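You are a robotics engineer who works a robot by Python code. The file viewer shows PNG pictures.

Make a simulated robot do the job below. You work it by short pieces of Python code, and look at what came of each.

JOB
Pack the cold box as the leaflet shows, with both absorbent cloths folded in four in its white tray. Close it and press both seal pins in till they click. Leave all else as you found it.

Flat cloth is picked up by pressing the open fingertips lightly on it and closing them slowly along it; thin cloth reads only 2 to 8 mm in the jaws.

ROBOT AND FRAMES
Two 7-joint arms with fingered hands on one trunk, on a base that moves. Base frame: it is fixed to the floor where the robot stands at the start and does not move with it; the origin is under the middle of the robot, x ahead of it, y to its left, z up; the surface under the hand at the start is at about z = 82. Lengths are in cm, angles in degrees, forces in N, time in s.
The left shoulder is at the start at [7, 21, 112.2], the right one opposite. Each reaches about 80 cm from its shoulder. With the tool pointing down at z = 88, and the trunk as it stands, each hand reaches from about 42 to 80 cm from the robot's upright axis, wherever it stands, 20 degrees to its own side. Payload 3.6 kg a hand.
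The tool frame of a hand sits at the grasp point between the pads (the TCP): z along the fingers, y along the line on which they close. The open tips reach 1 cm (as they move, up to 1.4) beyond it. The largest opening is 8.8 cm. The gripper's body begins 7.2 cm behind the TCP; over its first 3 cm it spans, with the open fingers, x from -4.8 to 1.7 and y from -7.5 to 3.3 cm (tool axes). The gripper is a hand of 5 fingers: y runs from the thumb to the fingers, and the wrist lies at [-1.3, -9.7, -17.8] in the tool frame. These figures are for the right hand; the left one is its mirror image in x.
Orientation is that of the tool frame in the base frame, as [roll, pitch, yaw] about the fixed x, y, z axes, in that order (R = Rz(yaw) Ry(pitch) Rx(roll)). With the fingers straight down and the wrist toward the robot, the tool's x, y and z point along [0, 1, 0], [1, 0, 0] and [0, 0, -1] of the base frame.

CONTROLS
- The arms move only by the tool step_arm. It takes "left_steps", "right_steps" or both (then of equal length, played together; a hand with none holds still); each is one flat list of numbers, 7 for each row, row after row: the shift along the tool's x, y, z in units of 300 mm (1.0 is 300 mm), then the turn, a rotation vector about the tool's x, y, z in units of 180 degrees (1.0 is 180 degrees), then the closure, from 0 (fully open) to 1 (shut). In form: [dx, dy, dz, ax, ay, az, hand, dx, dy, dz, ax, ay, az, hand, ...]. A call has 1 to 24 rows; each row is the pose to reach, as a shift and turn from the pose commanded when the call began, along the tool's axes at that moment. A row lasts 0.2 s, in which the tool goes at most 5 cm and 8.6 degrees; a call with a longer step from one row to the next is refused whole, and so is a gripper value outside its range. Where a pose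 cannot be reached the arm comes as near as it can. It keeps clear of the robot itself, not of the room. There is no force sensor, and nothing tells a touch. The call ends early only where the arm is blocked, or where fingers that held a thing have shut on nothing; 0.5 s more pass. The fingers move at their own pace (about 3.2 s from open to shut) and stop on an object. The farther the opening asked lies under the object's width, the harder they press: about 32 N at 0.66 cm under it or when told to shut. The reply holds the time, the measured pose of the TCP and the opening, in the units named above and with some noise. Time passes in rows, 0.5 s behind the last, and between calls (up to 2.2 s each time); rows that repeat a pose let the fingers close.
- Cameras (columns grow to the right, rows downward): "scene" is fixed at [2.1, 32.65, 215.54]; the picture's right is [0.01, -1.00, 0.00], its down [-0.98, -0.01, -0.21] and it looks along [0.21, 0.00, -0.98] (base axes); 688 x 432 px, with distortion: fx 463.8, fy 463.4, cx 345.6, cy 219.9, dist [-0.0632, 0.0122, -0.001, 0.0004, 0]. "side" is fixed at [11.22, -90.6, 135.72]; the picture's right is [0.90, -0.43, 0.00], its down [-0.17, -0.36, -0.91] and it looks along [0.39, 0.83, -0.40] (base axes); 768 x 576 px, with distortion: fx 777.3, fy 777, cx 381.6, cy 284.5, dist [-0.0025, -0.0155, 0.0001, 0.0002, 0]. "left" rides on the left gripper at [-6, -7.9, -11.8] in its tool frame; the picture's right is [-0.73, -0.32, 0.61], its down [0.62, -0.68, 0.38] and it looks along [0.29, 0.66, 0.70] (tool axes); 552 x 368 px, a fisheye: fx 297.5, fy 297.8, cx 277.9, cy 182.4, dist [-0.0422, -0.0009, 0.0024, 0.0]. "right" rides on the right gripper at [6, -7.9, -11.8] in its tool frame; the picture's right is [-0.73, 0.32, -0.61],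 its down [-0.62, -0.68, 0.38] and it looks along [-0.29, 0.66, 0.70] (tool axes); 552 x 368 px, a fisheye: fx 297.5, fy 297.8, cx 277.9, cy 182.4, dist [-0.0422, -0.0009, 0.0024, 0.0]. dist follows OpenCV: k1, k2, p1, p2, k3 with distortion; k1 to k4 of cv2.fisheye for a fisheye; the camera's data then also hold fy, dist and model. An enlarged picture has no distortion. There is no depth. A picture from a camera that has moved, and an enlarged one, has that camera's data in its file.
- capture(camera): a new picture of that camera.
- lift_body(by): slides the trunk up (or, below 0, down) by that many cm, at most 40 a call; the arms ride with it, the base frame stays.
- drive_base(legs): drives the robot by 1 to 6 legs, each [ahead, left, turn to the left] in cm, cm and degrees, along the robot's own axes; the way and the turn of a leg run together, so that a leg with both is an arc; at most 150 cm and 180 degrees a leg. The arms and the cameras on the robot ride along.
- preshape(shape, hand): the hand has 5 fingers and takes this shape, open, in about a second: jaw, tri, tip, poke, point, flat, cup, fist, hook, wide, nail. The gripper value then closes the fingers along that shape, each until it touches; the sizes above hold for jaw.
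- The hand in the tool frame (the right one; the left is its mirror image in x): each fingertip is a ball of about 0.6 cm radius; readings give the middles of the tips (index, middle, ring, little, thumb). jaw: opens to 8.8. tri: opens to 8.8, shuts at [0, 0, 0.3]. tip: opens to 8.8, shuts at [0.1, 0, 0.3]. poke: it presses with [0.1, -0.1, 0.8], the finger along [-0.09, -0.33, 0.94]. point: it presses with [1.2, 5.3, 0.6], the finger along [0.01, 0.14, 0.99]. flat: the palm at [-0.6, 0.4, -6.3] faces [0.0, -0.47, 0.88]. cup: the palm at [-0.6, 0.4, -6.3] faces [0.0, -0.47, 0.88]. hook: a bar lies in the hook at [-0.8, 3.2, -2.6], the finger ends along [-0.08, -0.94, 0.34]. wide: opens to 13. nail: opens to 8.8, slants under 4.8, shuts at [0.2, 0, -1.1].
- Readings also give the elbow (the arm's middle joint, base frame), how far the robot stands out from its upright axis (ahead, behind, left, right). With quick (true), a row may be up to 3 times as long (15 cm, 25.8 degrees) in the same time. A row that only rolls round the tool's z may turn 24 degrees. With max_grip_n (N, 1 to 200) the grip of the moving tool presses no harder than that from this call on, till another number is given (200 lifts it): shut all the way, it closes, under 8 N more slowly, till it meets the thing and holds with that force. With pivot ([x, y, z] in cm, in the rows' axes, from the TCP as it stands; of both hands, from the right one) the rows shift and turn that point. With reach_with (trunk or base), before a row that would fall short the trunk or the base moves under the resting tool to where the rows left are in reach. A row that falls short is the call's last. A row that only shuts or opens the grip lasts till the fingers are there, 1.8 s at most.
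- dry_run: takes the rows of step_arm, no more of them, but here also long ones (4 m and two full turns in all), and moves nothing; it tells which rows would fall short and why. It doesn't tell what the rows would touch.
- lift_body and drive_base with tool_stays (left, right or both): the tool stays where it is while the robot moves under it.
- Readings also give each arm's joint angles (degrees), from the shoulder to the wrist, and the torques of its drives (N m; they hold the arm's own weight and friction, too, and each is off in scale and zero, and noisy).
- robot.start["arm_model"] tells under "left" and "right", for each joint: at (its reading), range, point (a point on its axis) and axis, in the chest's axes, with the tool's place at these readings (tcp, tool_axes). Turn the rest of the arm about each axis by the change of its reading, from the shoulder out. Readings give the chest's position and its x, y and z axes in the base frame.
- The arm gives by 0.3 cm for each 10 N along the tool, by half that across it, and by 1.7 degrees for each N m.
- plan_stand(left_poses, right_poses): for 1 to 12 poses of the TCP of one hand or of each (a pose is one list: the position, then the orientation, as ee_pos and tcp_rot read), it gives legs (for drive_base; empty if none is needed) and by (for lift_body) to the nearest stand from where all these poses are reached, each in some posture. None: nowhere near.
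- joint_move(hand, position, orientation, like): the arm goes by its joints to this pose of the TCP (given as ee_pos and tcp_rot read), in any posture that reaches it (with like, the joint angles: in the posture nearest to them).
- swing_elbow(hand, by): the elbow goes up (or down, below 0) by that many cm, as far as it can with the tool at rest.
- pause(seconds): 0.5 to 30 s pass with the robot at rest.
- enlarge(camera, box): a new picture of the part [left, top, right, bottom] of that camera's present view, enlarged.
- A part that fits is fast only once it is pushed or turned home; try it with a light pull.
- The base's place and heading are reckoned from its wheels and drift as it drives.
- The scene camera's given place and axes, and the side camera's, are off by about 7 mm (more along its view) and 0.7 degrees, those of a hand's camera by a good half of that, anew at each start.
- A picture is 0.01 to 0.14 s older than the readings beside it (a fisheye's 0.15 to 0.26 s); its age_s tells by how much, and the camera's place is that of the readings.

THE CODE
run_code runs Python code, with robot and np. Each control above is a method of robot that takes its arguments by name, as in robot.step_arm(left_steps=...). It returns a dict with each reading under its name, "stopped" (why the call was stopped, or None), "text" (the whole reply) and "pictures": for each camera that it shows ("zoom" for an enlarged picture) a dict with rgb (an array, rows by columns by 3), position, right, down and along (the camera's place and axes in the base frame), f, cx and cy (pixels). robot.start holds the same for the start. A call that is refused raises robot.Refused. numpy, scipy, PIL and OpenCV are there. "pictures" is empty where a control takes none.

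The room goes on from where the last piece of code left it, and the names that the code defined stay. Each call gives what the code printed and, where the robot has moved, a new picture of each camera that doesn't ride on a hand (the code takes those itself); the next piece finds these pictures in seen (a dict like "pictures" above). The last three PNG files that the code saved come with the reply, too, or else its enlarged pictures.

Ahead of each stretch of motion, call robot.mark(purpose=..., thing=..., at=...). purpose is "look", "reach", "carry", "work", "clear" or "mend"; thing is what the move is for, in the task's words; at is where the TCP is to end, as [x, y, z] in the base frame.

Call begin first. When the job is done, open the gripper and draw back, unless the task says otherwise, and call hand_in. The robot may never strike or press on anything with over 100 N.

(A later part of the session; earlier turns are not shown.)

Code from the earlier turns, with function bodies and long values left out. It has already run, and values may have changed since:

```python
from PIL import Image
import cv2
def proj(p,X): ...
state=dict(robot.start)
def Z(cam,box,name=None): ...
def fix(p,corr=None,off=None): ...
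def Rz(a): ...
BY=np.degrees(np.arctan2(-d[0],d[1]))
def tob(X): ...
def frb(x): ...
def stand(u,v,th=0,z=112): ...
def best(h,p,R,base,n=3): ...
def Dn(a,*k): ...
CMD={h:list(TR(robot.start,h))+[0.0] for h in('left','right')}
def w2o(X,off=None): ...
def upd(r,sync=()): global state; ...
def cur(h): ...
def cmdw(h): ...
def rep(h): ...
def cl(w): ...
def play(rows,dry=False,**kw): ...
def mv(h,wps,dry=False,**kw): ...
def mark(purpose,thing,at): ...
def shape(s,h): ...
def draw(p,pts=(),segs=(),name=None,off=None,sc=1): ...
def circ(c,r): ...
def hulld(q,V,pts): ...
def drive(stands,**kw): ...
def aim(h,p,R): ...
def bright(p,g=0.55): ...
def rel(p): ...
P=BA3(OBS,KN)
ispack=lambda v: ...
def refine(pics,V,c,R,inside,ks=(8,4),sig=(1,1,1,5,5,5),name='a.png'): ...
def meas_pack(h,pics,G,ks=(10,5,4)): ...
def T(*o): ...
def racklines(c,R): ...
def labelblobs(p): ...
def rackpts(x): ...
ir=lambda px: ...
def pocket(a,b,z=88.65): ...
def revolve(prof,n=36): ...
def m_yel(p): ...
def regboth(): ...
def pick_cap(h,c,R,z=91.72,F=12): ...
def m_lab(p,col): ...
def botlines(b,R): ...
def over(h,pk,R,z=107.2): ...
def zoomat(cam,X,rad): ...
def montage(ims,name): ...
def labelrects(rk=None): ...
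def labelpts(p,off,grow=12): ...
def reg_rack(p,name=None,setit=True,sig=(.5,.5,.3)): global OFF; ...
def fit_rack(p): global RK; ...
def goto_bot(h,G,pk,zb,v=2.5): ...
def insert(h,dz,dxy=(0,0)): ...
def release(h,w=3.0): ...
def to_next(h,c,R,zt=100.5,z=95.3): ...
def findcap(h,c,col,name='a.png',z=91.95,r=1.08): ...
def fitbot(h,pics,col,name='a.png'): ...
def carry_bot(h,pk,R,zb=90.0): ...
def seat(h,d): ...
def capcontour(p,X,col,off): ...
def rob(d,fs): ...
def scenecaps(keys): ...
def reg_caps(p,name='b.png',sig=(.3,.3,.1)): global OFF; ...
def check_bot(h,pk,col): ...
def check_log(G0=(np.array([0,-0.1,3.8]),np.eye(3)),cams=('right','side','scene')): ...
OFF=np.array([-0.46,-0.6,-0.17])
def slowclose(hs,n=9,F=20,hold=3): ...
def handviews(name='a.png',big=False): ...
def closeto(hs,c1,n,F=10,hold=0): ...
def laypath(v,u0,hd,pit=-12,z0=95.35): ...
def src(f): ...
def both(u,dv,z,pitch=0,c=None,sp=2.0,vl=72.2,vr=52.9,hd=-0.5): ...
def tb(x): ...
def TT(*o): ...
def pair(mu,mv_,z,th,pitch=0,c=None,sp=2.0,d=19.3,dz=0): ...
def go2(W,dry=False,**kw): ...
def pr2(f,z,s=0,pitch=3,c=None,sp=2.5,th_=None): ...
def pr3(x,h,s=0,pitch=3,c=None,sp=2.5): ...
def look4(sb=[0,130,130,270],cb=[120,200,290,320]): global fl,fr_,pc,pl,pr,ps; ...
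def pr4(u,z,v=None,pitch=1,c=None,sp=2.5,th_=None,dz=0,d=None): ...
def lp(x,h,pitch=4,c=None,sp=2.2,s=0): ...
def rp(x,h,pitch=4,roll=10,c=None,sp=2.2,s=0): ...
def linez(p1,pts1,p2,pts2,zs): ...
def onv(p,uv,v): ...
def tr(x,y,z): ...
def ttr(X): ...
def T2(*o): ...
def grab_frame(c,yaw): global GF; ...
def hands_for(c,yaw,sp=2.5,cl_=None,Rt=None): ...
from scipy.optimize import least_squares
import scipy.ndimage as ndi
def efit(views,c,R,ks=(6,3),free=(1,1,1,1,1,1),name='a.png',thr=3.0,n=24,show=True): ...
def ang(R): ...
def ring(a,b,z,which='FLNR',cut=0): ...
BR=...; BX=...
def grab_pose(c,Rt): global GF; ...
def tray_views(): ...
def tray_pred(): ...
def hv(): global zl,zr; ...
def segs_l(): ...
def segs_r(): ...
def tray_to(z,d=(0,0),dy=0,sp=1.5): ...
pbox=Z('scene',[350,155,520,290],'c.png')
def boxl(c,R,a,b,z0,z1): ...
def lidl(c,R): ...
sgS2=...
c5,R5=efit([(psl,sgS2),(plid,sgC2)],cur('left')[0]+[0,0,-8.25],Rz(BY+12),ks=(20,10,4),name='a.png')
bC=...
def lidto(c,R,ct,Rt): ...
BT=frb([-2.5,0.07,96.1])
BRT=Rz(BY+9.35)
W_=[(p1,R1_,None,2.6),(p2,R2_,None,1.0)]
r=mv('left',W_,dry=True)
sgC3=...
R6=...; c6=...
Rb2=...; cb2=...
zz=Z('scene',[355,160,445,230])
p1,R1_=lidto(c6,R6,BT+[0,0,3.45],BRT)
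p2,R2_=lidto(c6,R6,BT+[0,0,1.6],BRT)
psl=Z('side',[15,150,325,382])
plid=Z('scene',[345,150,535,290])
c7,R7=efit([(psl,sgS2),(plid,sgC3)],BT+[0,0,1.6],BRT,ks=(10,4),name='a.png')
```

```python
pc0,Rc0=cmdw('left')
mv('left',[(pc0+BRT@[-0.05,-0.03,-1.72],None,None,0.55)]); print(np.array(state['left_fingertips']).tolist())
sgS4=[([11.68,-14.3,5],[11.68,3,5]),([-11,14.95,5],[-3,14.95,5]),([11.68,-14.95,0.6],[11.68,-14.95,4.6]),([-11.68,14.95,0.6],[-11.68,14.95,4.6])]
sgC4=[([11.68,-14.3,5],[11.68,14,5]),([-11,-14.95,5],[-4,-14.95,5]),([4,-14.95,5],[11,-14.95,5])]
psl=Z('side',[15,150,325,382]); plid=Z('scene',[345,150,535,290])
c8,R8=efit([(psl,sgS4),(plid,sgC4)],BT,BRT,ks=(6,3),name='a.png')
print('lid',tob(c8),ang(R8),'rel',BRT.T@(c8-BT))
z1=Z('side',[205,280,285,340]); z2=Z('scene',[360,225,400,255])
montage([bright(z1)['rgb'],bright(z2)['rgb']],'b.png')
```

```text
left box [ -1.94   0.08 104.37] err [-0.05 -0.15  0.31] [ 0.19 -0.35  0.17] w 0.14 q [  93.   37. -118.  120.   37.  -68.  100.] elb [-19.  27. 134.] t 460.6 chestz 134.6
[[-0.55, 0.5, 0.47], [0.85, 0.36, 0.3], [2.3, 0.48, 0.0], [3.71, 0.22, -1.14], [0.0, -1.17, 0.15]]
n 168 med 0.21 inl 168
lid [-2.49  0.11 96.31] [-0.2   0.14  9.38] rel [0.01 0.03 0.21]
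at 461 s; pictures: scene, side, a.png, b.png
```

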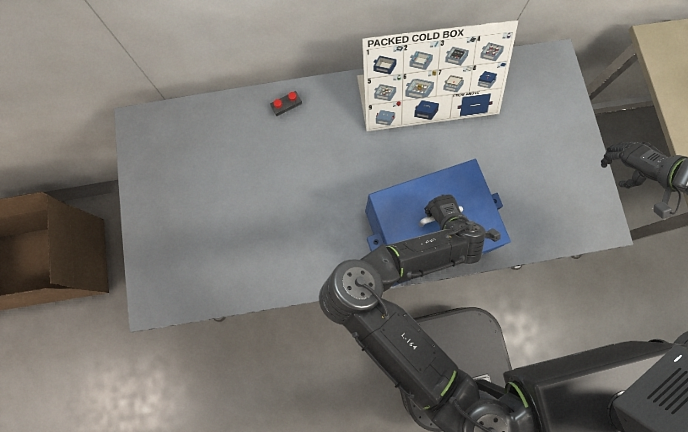

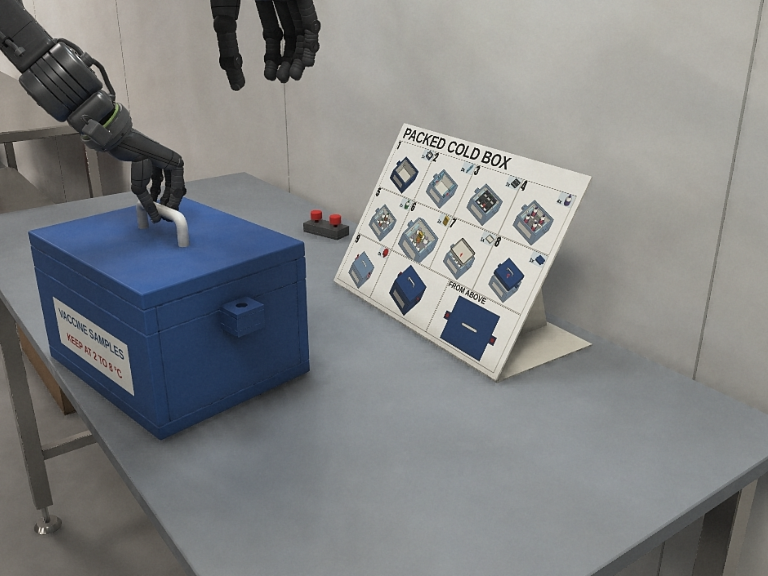

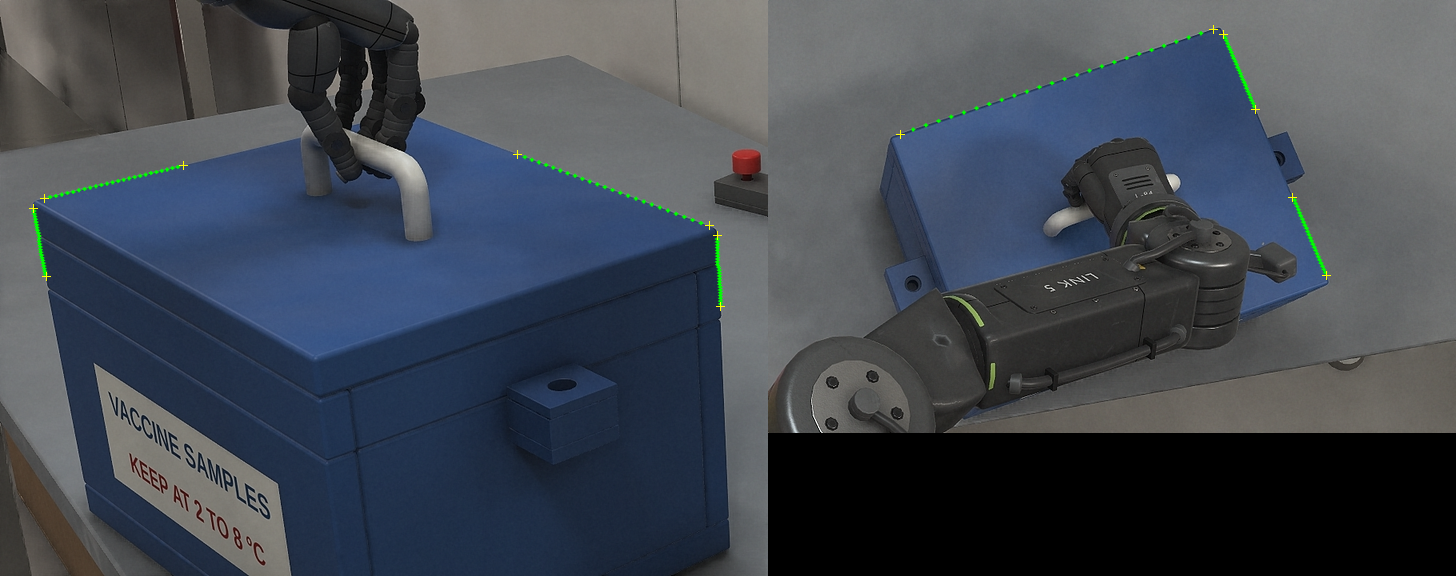

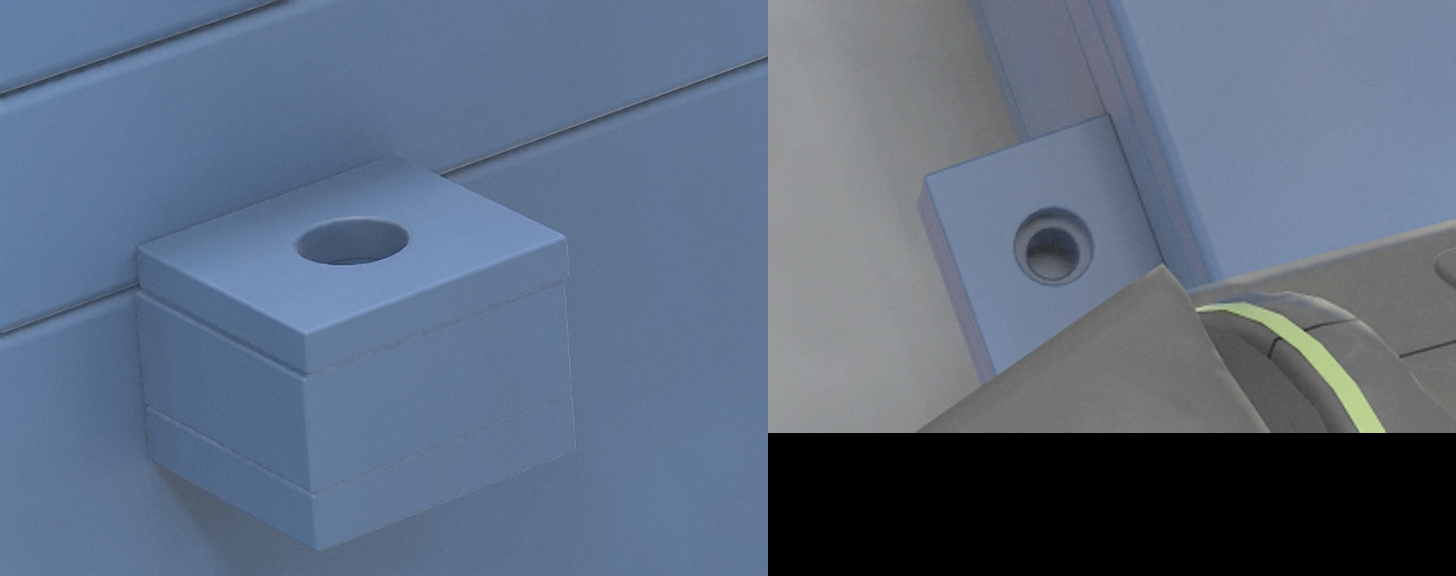

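```python
for st in [(-21,42,0,117.6),(-21,36,0,117.6),(-21,36,0,112),(-21,42,-5,117.6),(-20,38,0,122),(-20,38,0,115)]:
    print(st,[[round(float(best(h,np.r_[P[k_][:2],z],Dn(a),stand(*st),1)[0]),1) for z in (85.7,92)] for h,k_,a in(('left','pin_L',0),('right','pin_R',0),('left','pin_L',-10),('right','pin_R',15))])
HL=BT+BRT@[0,16.8,0]; HR=BT+BRT@[0,-16.8,0]
for st in [(-50,-7.8,9.4,117.6),(-50,-7.8,9.4,126),(-50,-7.8,9.4,132),(-54,-8.4,9.4,132)]:
    print(st,[[round(float(best(h,np.r_[X[:2],z],Dn(9.4),stand(*st),1)[0]),1) for z in (98,108)] for h,X in(('left',HL),('right',HR))])
pc0,Rc0=cmdw('left')
mark('clear','lid',pc0+[0,0,6])
shape('tri','left')
mv('left',[(pc0+[0,0,6.5],None,cl(5.2),2.2)])
psl=Z('side',[15,150,325,382]); plid=Z('scene',[345,150,535,290])
c8,R8=efit([(psl,sgS4),(plid,sgC4)],BT,BRT,ks=(6,3),name='a.png')
print('lid',tob(c8),ang(R8),'rel',BRT.T@(c8-BT))
print(state['left_fingertips'])
```

```text
(-21, 42, 0, 117.6) [[22.8, 20.6], [29.8, 26.2], [26.8, 24.6], [38.5, 33.7]]
(-21, 36, 0, 117.6) [[23.9, 21.8], [27.7, 24.5], [28.9, 25.8], [36.1, 31.8]]
(-21, 36, 0, 112) [[22.0, 20.7], [24.8, 22.6], [26.0, 24.0], [32.2, 28.7]]
(-21, 42, -5, 117.6) [[21.7, 20.0], [31.1, 27.4], [26.4, 23.8], [38.9, 34.6]]
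(-20, 38, 0, 122) [[24.9, 22.0], [30.3, 26.3], [30.4, 26.5], [39.7, 34.6]]
(-20, 38, 0, 115) [[21.8, 20.5], [26.0, 23.5], [26.2, 24.0], [34.1, 30.2]]
(-50, -7.8, 9.4, 117.6) [[13.7, 11.6], [15.0, 14.0]]
(-50, -7.8, 9.4, 126) [[14.8, 13.6], [15.9, 14.9]]
(-50, -7.8, 9.4, 132) [[16.6, 14.3], [17.8, 15.3]]
(-54, -8.4, 9.4, 132) [[20.2, 17.2], [21.9, 18.3]]
left tri [[-0.83, 4.53, 0.46], [0.68, 4.56, 0.55], [2.11, -0.59, -4.42], [2.96, -0.83, -4.9], [0.05, -4.55, 0.28]] 8.1
left box [ -1.99   0.12 110.62] err [-0.11 -0.12  0.06] [ 0.12 -0.06 -0.03] w 4.97 q [ 101.   40. -115.  124.   48.  -70.   96.] elb [-19.  28. 138.] t 462.9 chestz 134.52
n 162 med 0.24 inl 158
lid [-2.84 -0.08 96.3 ] [-0.15  0.09  9.32] rel [-0.36 -0.09  0.2 ]
[[-0.65, 3.01, 0.46], [0.72, 3.04, 0.24], [2.15, -0.64, -4.74], [3.08, -0.68, -5.17], [-0.01, -3.09, 0.31]]
at 463 s; pictures: scene, side, a.png
```

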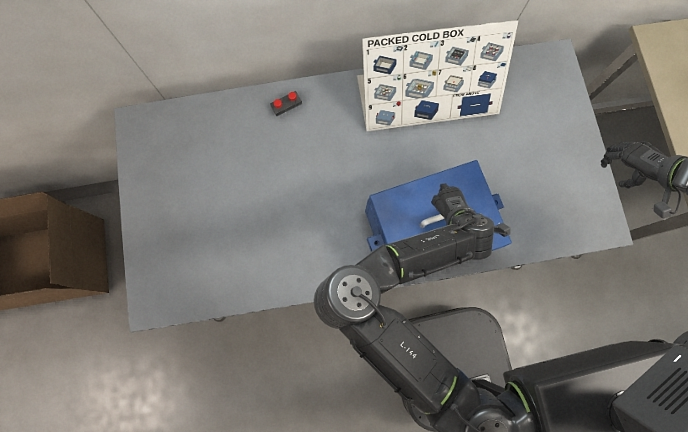

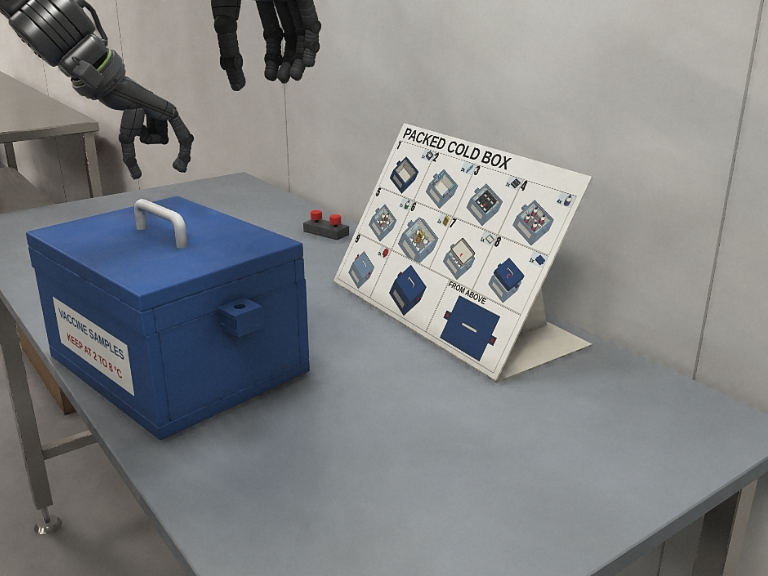

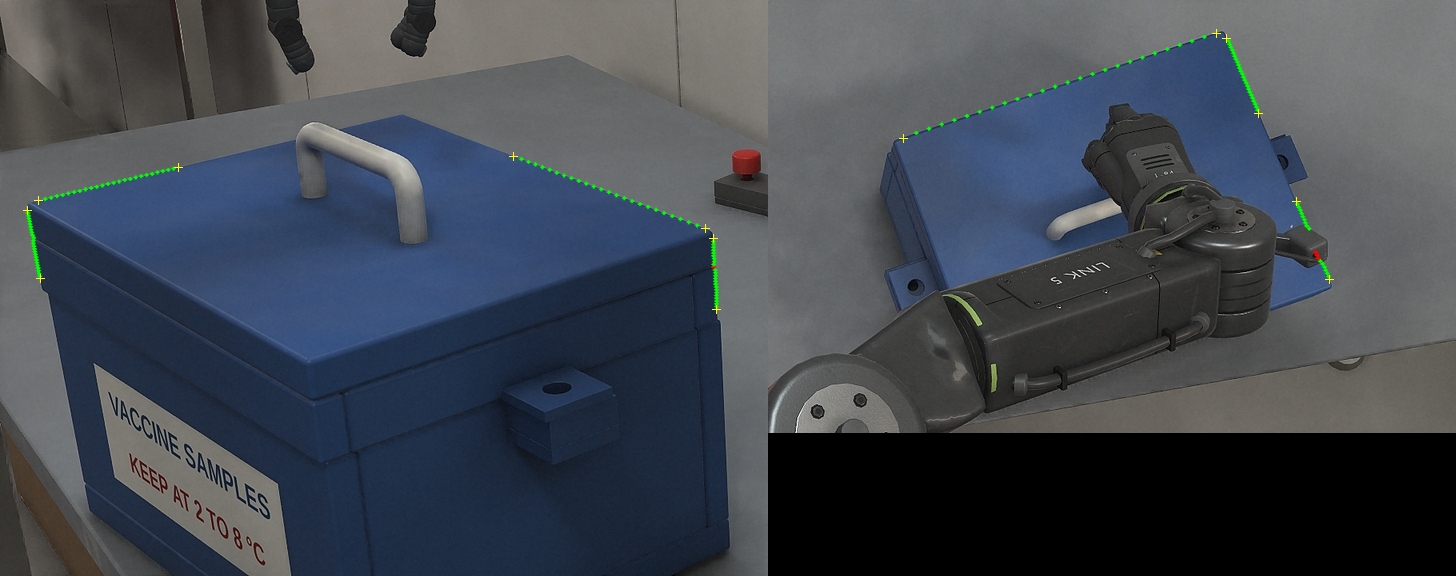

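```python
zl=zoomat('left',c8+[0,0,5],22)
sgL=[([11.68,-14.3,5],[11.68,-4,5]),([-11,-14.95,5],[11,-14.95,5]),([-11.68,-14,5],[-11.68,10,5])]
cl_,Rl_=efit([(zl,sgL)],c8,R8,ks=(10,4),free=(1,1,0,0,0,1),name='b.png')
dOFF=cl_-c8; print('robot-frame minus fixed',Rz(BY).T@dOFF,ang(Rl_))
pm,Rm=cur('left'); th=Rm@np.array(state['left_fingertips'])[4]
print('thumb off',BRT.T@th)
tgt=BT+BRT@[-1.35,0,8.75]+dOFF*[1,1,0]-th
pt,Rt=aim('left',tgt,Rm)
print(tob(pt),tob(pm))
```

```text
n 68 med 0.21 inl 61
robot-frame minus fixed [0.2 0.2 0. ] [-0.15  0.09  9.8 ]
thumb off [-3.06  0.39 -0.33]
[ -0.41   0.26 105.12] [ -1.99   0.12 110.62]
at 463 s; pictures: b.png
```

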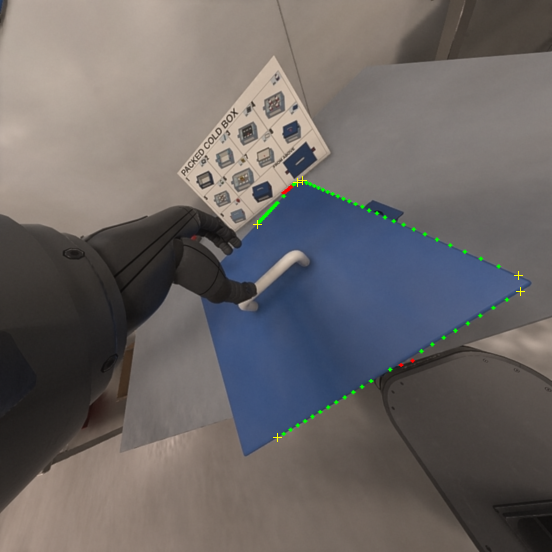

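```python
mark('mend','lid',pt)
mv('left',[(pt+BRT@[-1.0,-0.15,1.0],Rt,None,2.0),(pt+BRT@[-0.9,-0.15,0],Rt,None,1.0),(pt+BRT@[-0.2,-0.03,0],Rt,None,0.25)])
def lidfit():
    global psl,plid
    psl=Z('side',[15,150,325,382]); plid=Z('scene',[345,150,535,290])
    c,R=efit([(psl,sgS4),(plid,sgC4)],BT+[0,0,0.2],BRT,ks=(8,3),name='a.png')
    print('lid',tob(c),ang(R),'rel',BRT.T@(c-BT)); return c,R
c8,R8=lidfit()
z1=Z('side',[130,170,200,250],'b.png')
```

```text
left box [ -0.7    0.05 105.25] err [-0.07 -0.16  0.13] [ 0.03 -0.08 -0.03] w 5.18 q [  94.   37. -118.  118.   40.  -66.   98.] elb [-18.  27. 135.] t 465.1 chestz 134.52
n 168 med 0.22 inl 168
lid [-2.85 -0.09 96.31] [-0.17  0.12  9.33] rel [-0.37 -0.1   0.21]
at 465 s; pictures: scene, side, a.png, b.png
```

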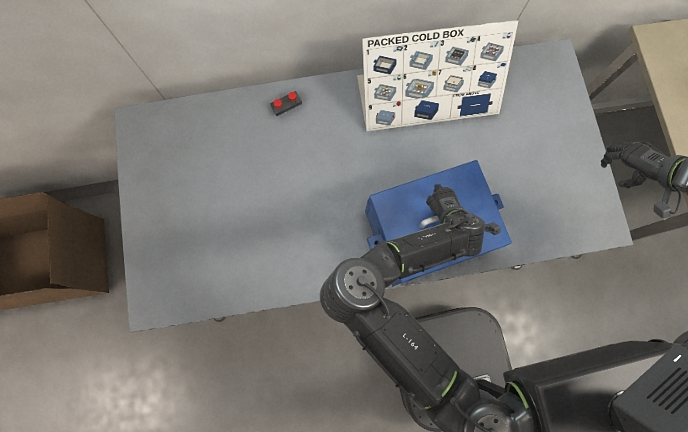

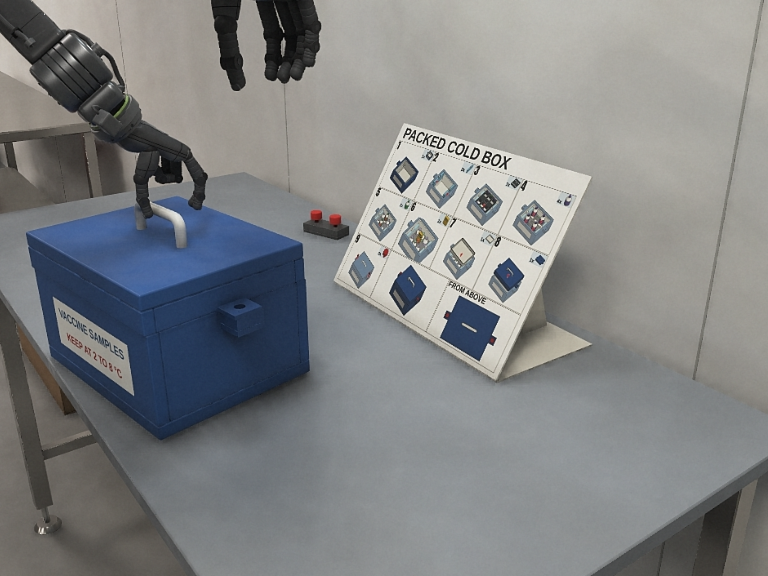

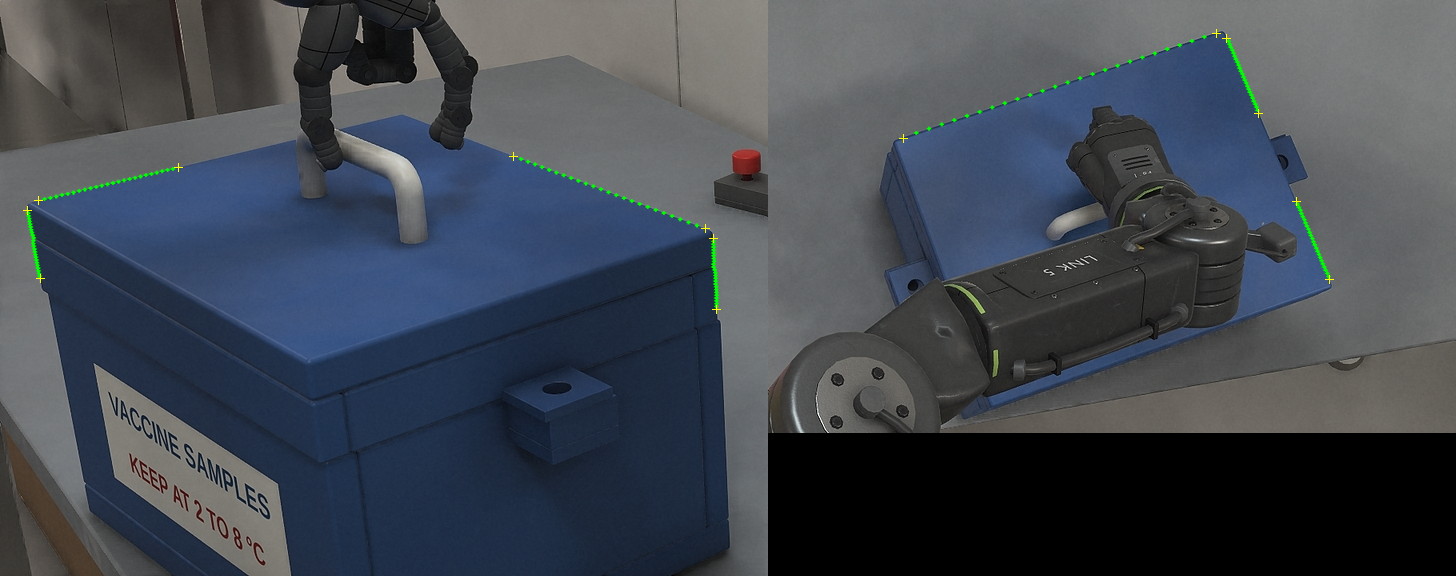

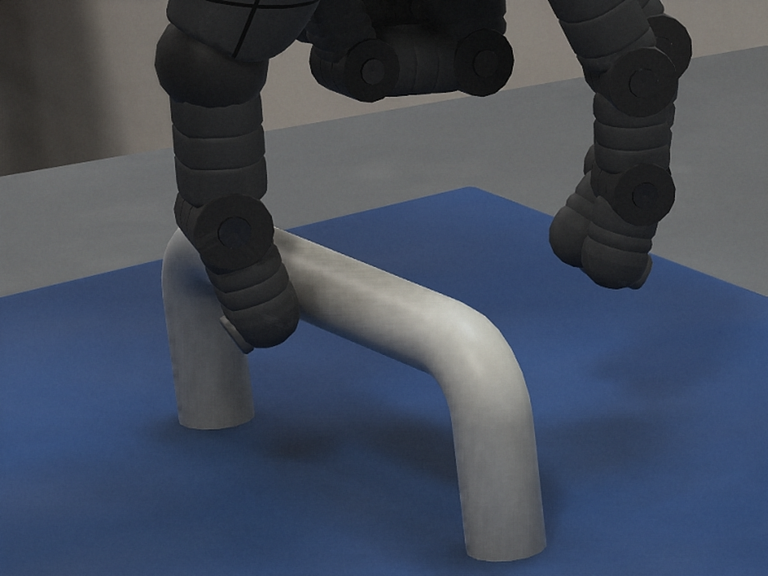

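```python
pc0,Rc0=cmdw('left')
mv('left',[(pc0+BRT@[0.35,0.1,0],None,None,0.18)]); print(state['left_fingertips'])
c8,R8=lidfit()
```

```text
left box [ -0.31   0.23 105.26] err [-0.01 -0.14  0.14] [ 0.12 -0.06 -0.03] w 5.15 q [  94.   37. -118.  117.   40.  -66.   97.] elb [-18.  27. 135.] t 467.1 chestz 134.52
[[-0.65, 3.01, 0.46], [0.74, 3.19, 0.3], [2.15, -0.6, -4.57], [3.08, -0.68, -5.17], [-0.06, -3.34, 0.22]]
n 168 med 0.24 inl 168
lid [-2.6  -0.02 96.31] [-0.18  0.14  9.29] rel [-0.11 -0.07  0.21]
at 467 s; pictures: scene, side, a.png
```

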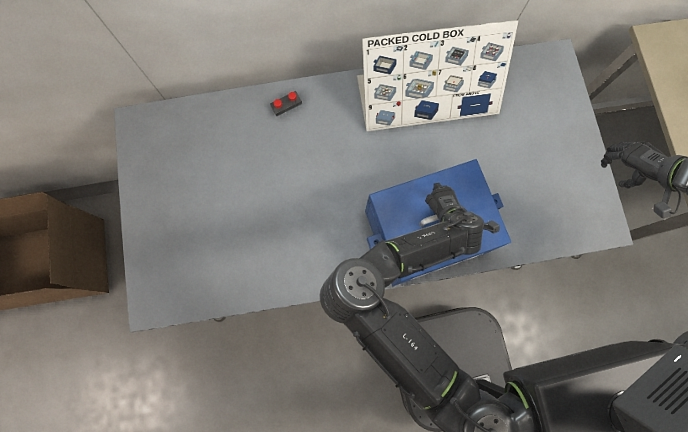

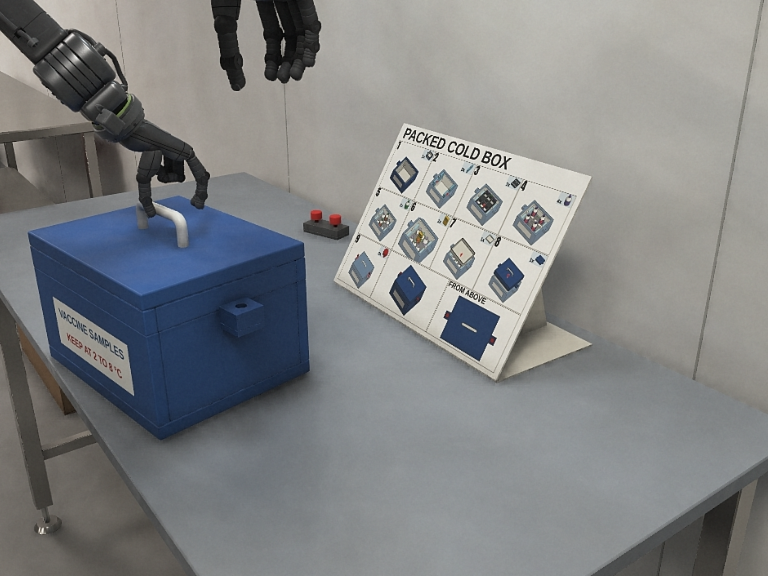

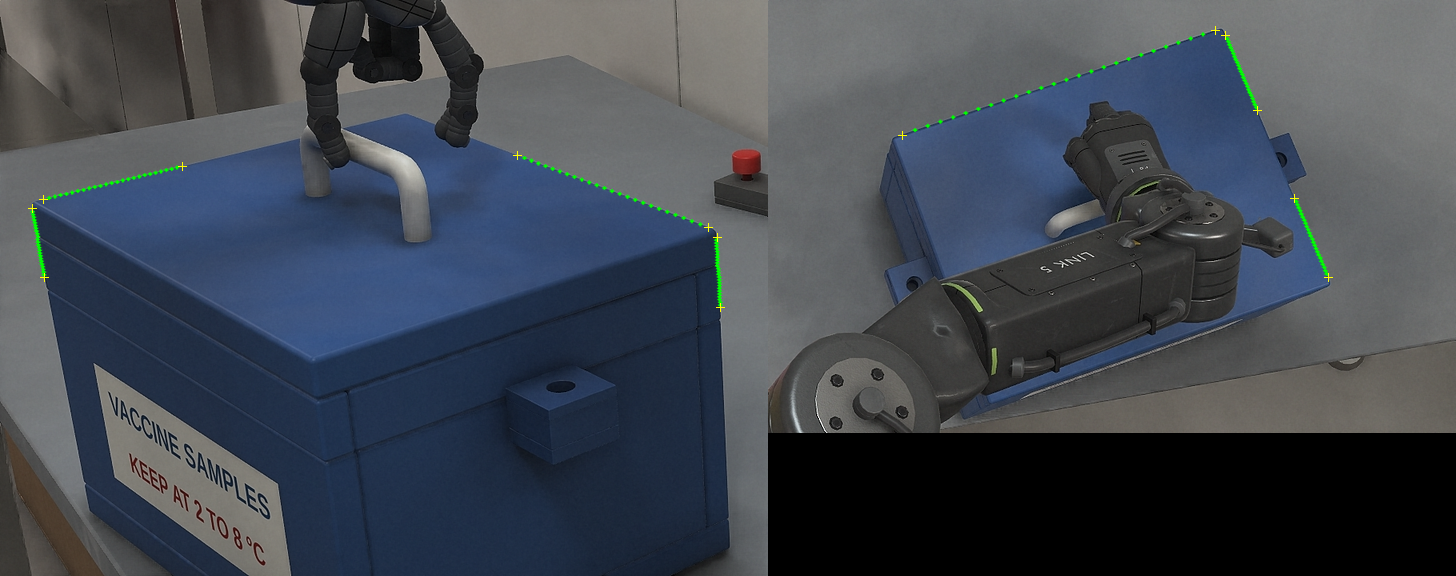

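```python
pc0,Rc0=cmdw('left')
rows=[(w2o(pc0+BRT@d),CMD['left'][1],CMD['left'][2]) for d in ([0.13,0.1,0],[0.13,0.1,0],[-0.4,0.1,0.05],[-1.0,0.1,0.9],[-1.3,0.1,2.8],[-1.3,0.1,4.8],[-1.3,0.1,6.0])]
play({'left':rows})
c8,R8=lidfit()
z1=Z('side',[205,280,285,340]); z2=Z('scene',[360,225,400,255])
montage([bright(z1)['rgb'],bright(z2)['rgb']],'b.png')
```

```text
left box [ -1.63   0.12 111.18] err [-0.02 -0.13  0.06] [ 0.03 -0.08 -0.03] w 5.18 q [ 102.   40. -114.  123.   49.  -70.   95.] elb [-20.  28. 139.] t 469.0 chestz 134.51
n 163 med 0.25 inl 156
lid [-2.51  0.03 96.31] [-0.17  0.14  9.3 ] rel [-0.01 -0.04  0.21]
at 469 s; pictures: scene, side, a.png, b.png
```

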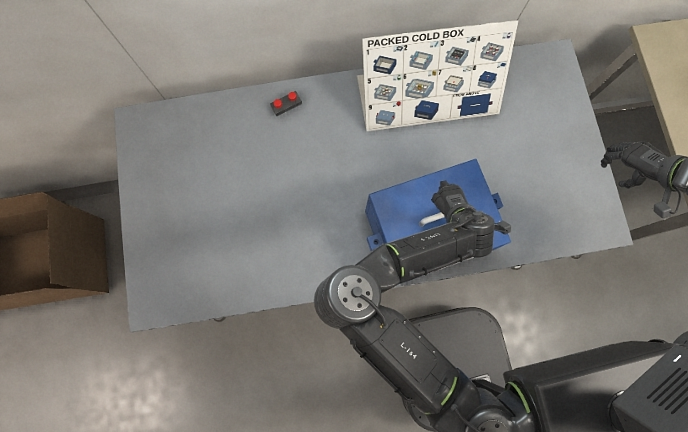

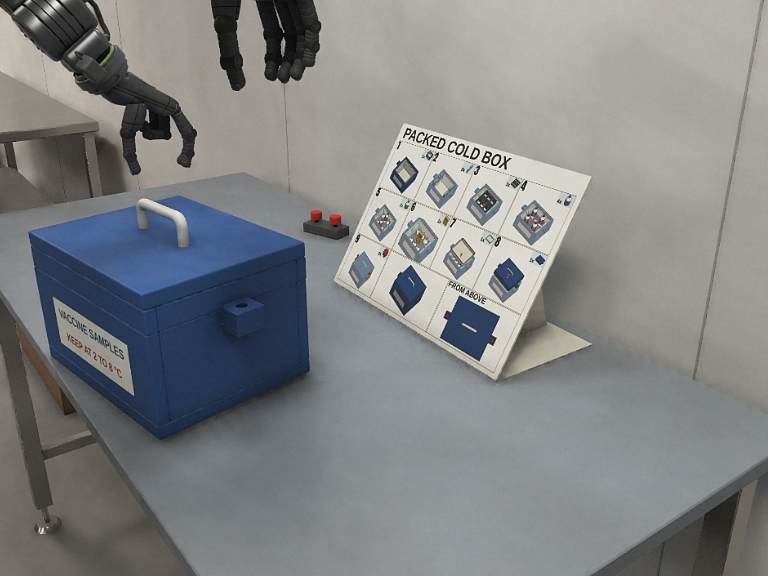

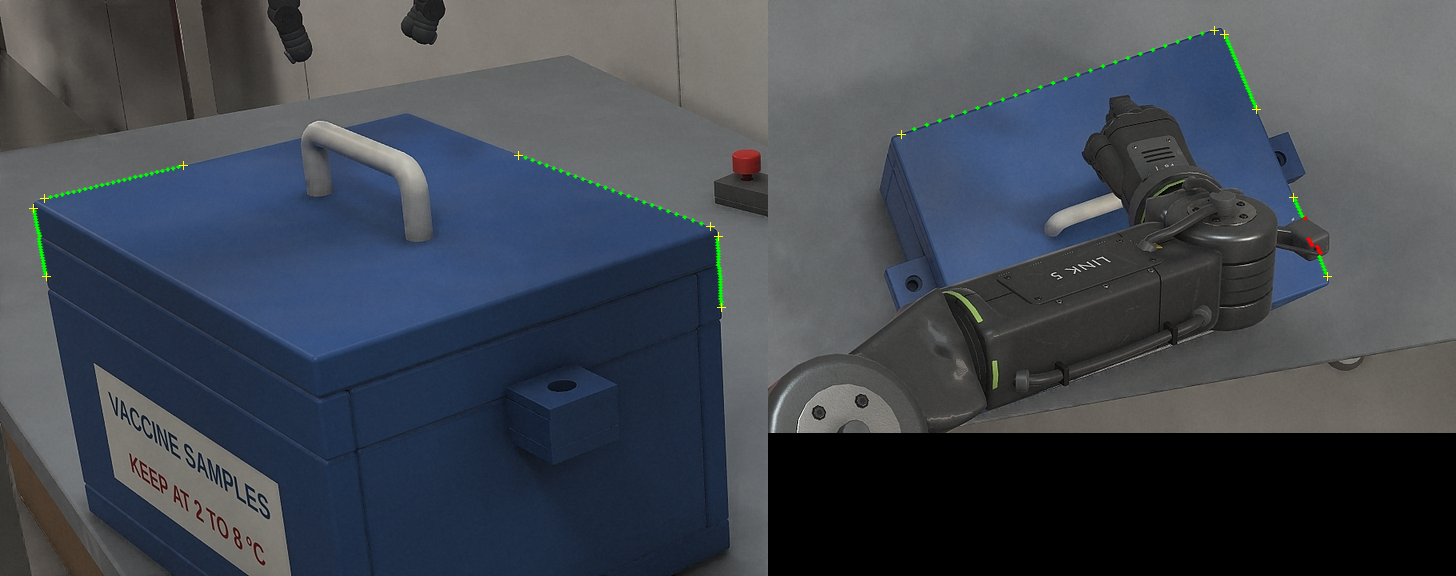

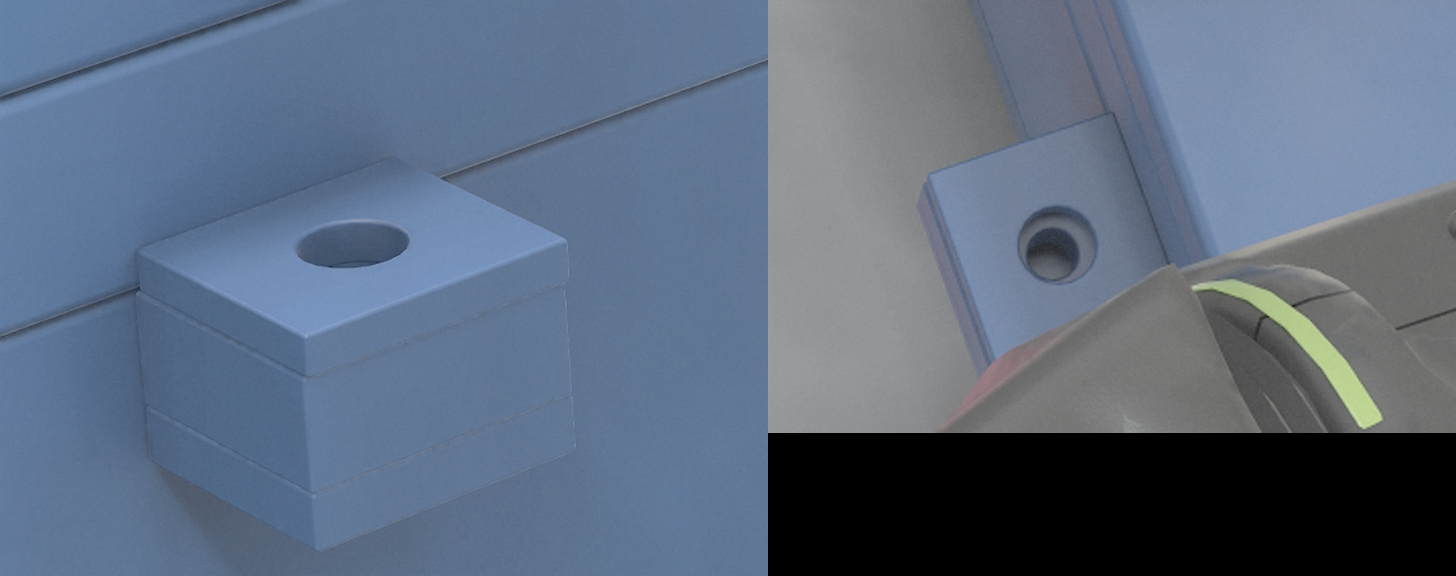

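```python
mark('reach','seal pins',frb([28,52,97]))
drive([(-21.5,42.5,0)])
upd(robot.lift_body(by=-14),sync=('left','right')); rep('left'); rep('right')
shape('tri','right')
zlp=zoomat('left',(P['pin_L']+P['pin_R'])/2,5); zrp=zoomat('right',(P['pin_L']+P['pin_R'])/2,5)
b1=draw(bright(zlp),[P['pin_L'],P['pin_R']],[circ(P['pin_L'],1.2),circ(P['pin_R'],1.2)],off=OFF); b2=draw(bright(zrp),[P['pin_L'],P['pin_R']],[circ(P['pin_L'],1.2),circ(P['pin_R'],1.2)],off=OFF)
montage([b1,b2],'b.png')
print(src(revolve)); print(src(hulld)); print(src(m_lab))
```

```text
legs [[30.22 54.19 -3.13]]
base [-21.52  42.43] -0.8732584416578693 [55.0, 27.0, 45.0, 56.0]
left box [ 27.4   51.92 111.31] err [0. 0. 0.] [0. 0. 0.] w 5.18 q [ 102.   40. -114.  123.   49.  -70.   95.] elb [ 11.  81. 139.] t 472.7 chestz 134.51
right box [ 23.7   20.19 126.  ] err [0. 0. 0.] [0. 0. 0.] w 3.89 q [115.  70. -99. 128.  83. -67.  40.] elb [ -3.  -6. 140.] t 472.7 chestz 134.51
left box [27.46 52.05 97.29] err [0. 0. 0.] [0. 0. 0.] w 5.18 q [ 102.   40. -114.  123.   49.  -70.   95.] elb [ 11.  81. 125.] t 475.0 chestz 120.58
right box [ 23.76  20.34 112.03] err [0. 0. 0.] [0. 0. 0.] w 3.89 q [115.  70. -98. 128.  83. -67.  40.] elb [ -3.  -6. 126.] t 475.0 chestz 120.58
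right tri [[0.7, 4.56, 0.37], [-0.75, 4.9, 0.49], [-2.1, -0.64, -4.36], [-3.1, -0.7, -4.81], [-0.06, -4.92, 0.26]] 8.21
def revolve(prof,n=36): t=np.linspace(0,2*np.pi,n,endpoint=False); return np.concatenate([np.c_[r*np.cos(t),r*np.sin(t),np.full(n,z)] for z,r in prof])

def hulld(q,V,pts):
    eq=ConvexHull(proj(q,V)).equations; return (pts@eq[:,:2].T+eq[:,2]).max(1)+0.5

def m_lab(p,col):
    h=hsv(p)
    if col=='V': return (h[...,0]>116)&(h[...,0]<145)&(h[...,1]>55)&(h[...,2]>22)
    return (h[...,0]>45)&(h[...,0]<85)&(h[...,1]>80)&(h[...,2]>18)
at 476 s; pictures: scene, side, b.png
```

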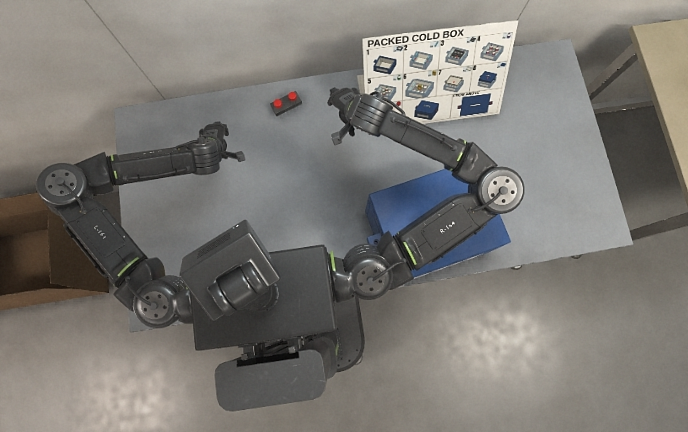

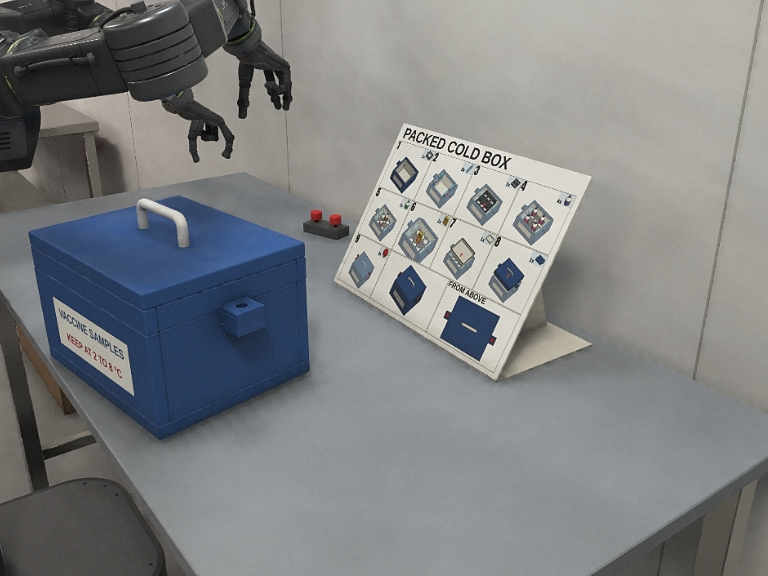

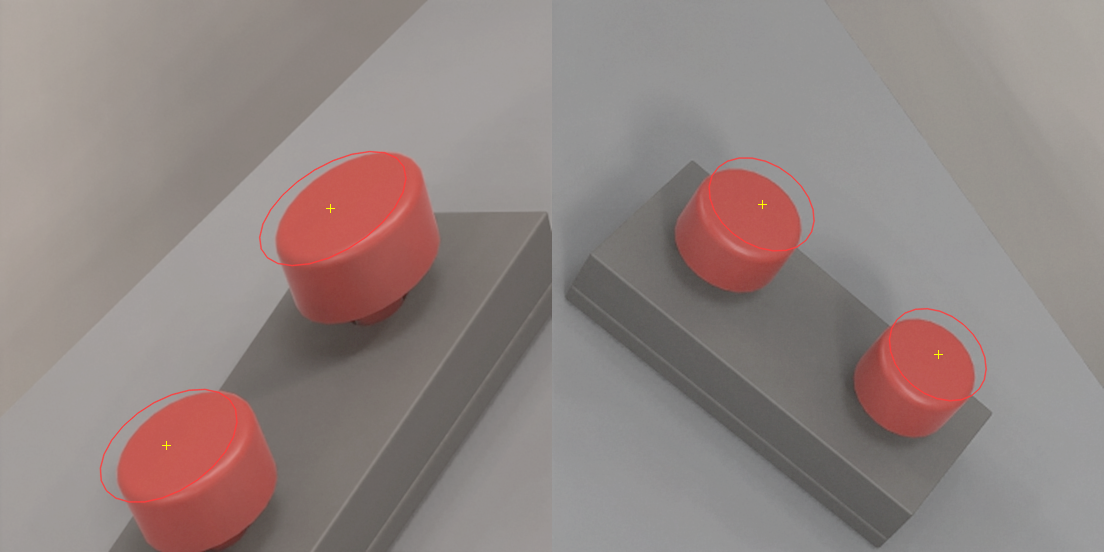

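```python
def redm(p,smin=110,vmin=60):
    h=cv2.cvtColor(p['rgb'],cv2.COLOR_RGB2HSV).astype(int)
    return ((h[...,0]<9)|(h[...,0]>171))&(h[...,1]>smin)&(h[...,2]>vmin)
def contour(p,X,m=None,off=True):
    q=fix(p,off=OFF); m=ndi.binary_fill_holes(ndi.binary_opening(redm(p) if m is None else m,iterations=2)); lab,n=ndi.label(m); u=proj(q,X)
    ys,xs=np.nonzero(lab); i=np.argmin((ys-u[1])**2+(xs-u[0])**2); m=lab==lab[ys[i],xs[i]]
    cs=max(cv2.findContours(m.astype(np.uint8),cv2.RETR_EXTERNAL,cv2.CHAIN_APPROX_NONE)[0],key=len)[::3,0,:].astype(float)
    H_,W_=m.shape; cs=cs[(cs[:,0]>1)&(cs[:,0]<W_-2)&(cs[:,1]>1)&(cs[:,1]<H_-2)]
    return q,cs
def headV(r=1.2,hh=1.6,b=0.28): return revolve([(0,r-b),(-b*0.29,r-b*0.29),(-b,r),(-hh+0.05,r),(-hh,r-0.05)],72)
def fithead(ps_,X,free_z=True,free_shape=False,r=1.2,hh=1.6):
    obs=[contour(p,X-[0,0,0.8]) for p in ps_]
    x0=np.r_[X,r,hh]; fr=np.array([1,1,free_z,free_shape,free_shape],bool)
    def f(y):
        x=x0.copy(); x[fr]=y; V=headV(x[3],x[4])+x[:3]; return np.concatenate([hulld(q,V,cs) for q,cs in obs])
    y=x0[fr]
    for fs in (10,3,1.2): y=least_squares(f,y,loss='cauchy',f_scale=fs).x
    x=x0.copy(); x[fr]=y; print('head',tob(x[:3]),'r,h',x[3:],'med',np.round(np.median(np.abs(f(y))),2)); return x
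pS=Z('side',[300,200,355,245]); pC=Z('scene',[262,85,312,120])
for k_ in('pin_L','pin_R'):
    fithead([pS,pC],P[k_],free_shape=True)
    fithead([zlp,zrp],P[k_],free_shape=True)
Image.fromarray(bright(pS)['rgb']).save('a.png')
```

```text
head [43.53 37.22 86.29] r,h [1.19 1.54] med 0.55
head [43.06 37.03 86.38] r,h [1.2  1.59] med 0.75
head [45.12 32.48 86.3 ] r,h [1.19 1.55] med 0.55
head [44.71 32.31 86.39] r,h [1.19 1.59] med 0.53
at 476 s; pictures: a.png
```

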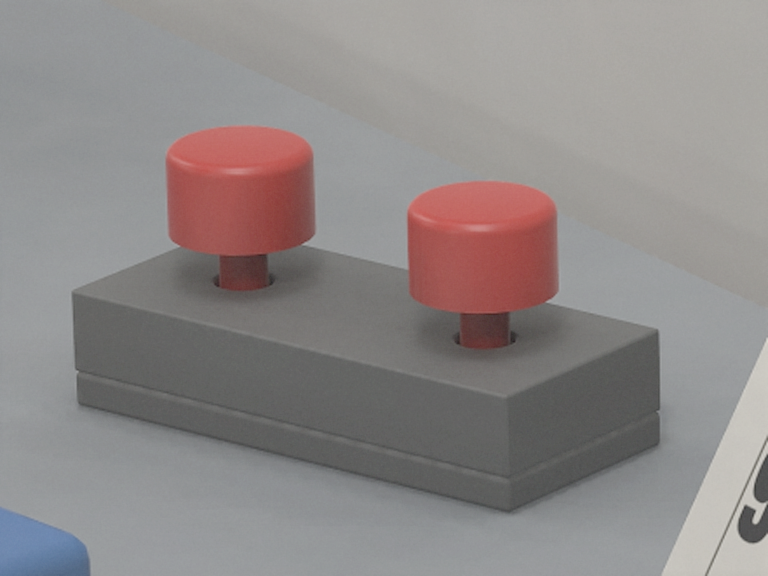

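```python
pinL=fithead([zlp,zrp],P['pin_L'])[:3]; pinR=fithead([zlp,zrp],P['pin_R'])[:3]
RgL=Dn(-3); gL=np.r_[pinL[:2],85.85]+RgL@[0,0.12,0]
mark('reach','left seal pin',gL)
mv('left',[(gL+Rz(BY)@[-2.5,2.5,5.5],RgL,cl(4.4),3.8),(gL+[0,0,3.2],RgL,None,1.8)])
zlp=zoomat('left',pinL-[0,0,1],3.5); zrp=zoomat('right',pinL,4.5)
x=fithead([zlp,zrp],pinL); x1=fithead([zlp],pinL,free_z=False)
b1=draw(bright(zlp),[x[:3]],[circ(x[:3]-[0,0,0.28],1.2),circ(x[:3]-[0,0,1.6],1.2)],off=OFF); b2=draw(bright(zrp),[x[:3]],[circ(x[:3]-[0,0,0.28],1.2)],off=OFF)
montage([b1,b2],'b.png'); print(state['left_fingertips'])
```

```text
head [43.06 37.03 86.38] r,h [1.2 1.6] med 0.77
head [44.71 32.3  86.39] r,h [1.2 1.6] med 0.78
left box [43.19 36.97 89.  ] err [ 0.01 -0.04 -0.05] [-0.22  0.17 -0.07] w 4.43 q [  84.    1. -110.   58.   58.  -53.   73.] elb [ 16.  61. 116.] t 478.2 chestz 120.51
head [43.12 36.94 86.37] r,h [1.2 1.6] med 0.61
head [43.11 36.93 86.38] r,h [1.2 1.6] med 0.39
[[-0.65, 2.73, 0.42], [0.65, 2.76, 0.33], [2.15, -0.6, -4.57], [3.0, -0.72, -5.14], [-0.04, -2.91, 0.34]]
at 478 s; pictures: scene, side, b.png
```

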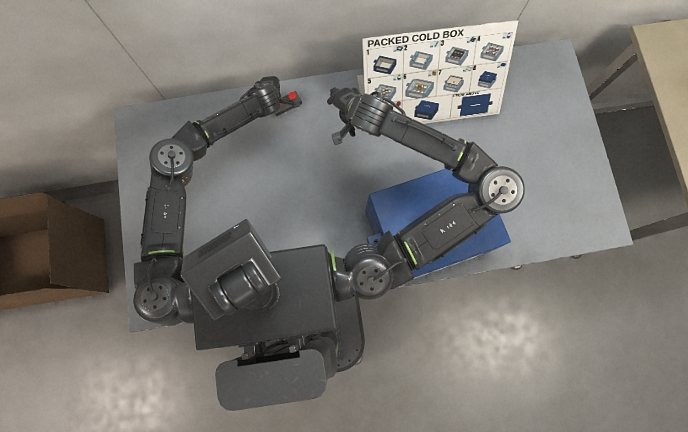

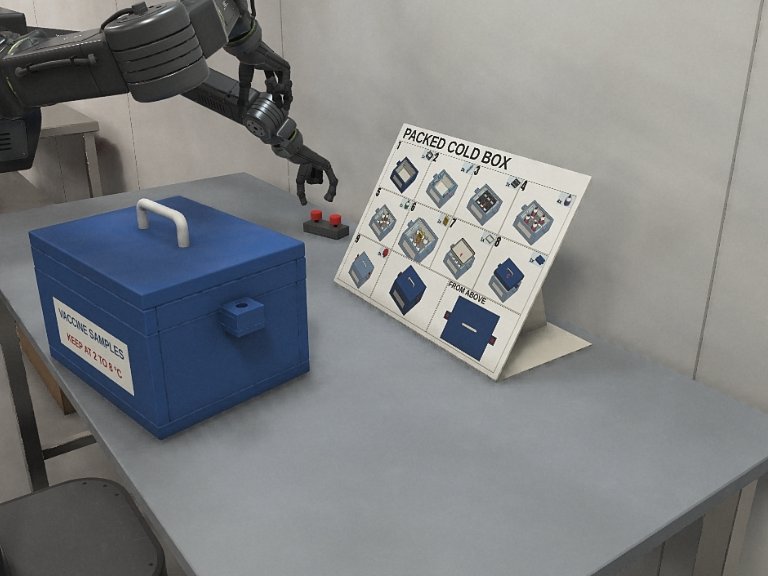

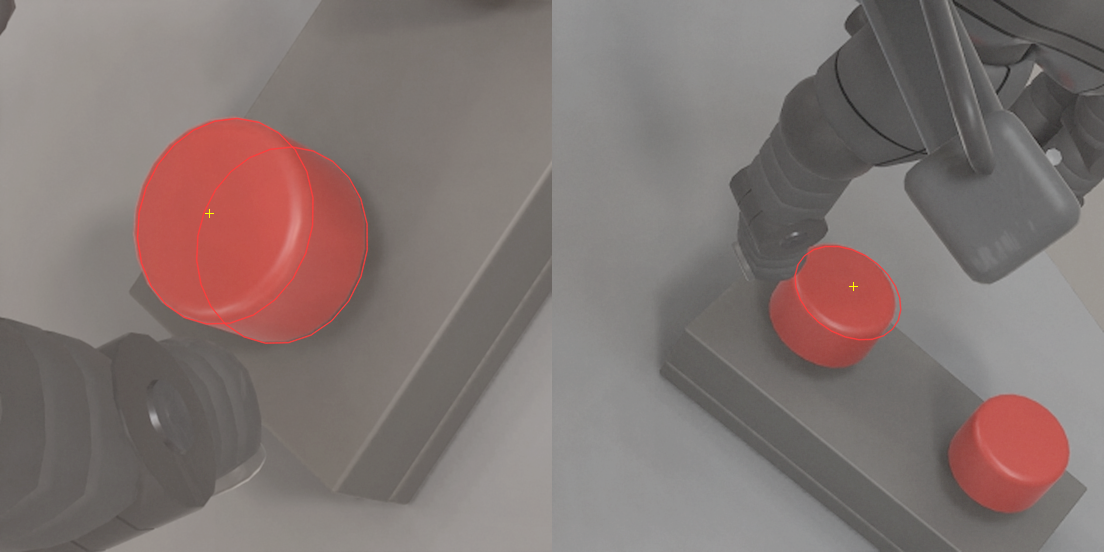

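```python
pinL=x1[:3]; gL=np.r_[pinL[:2],85.85]+RgL@[0,0.08,0]
pick_cap('left',gL,RgL,z=85.85,F=12)
zlp=zoomat('left',pinL-[0,0,1.2],3.5); pS=Z('side',[295,195,355,245])
montage([draw(bright(zlp),[],[circ(pinL-[0,0,0.28],1.2),circ(pinL-[0,0,1.6],1.2)],off=OFF),bright(pS)['rgb']],'b.png')
```

```text
left box [43.28 36.95 85.83] err [ 0.1  -0.01 -0.07] [ 0.17  0.23 -0.15] w 4.43 q [  81.   -2. -112.   53.   58.  -50.   73.] elb [ 16.  60. 115.] t 479.6 chestz 120.41
left box [43.27 36.94 85.82] err [ 0.09 -0.02 -0.08] [ 0.17  0.23 -0.15] w 1.51 q [  81.   -2. -112.   53.   58.  -50.   73.] elb [ 16.  60. 115.] t 481.6 chestz 120.41
[[-0.71, 1.12, 0.44], [0.86, 1.24, 0.22], [-0.01, -1.72, 0.1]]
at 482 s; pictures: scene, side, b.png
```

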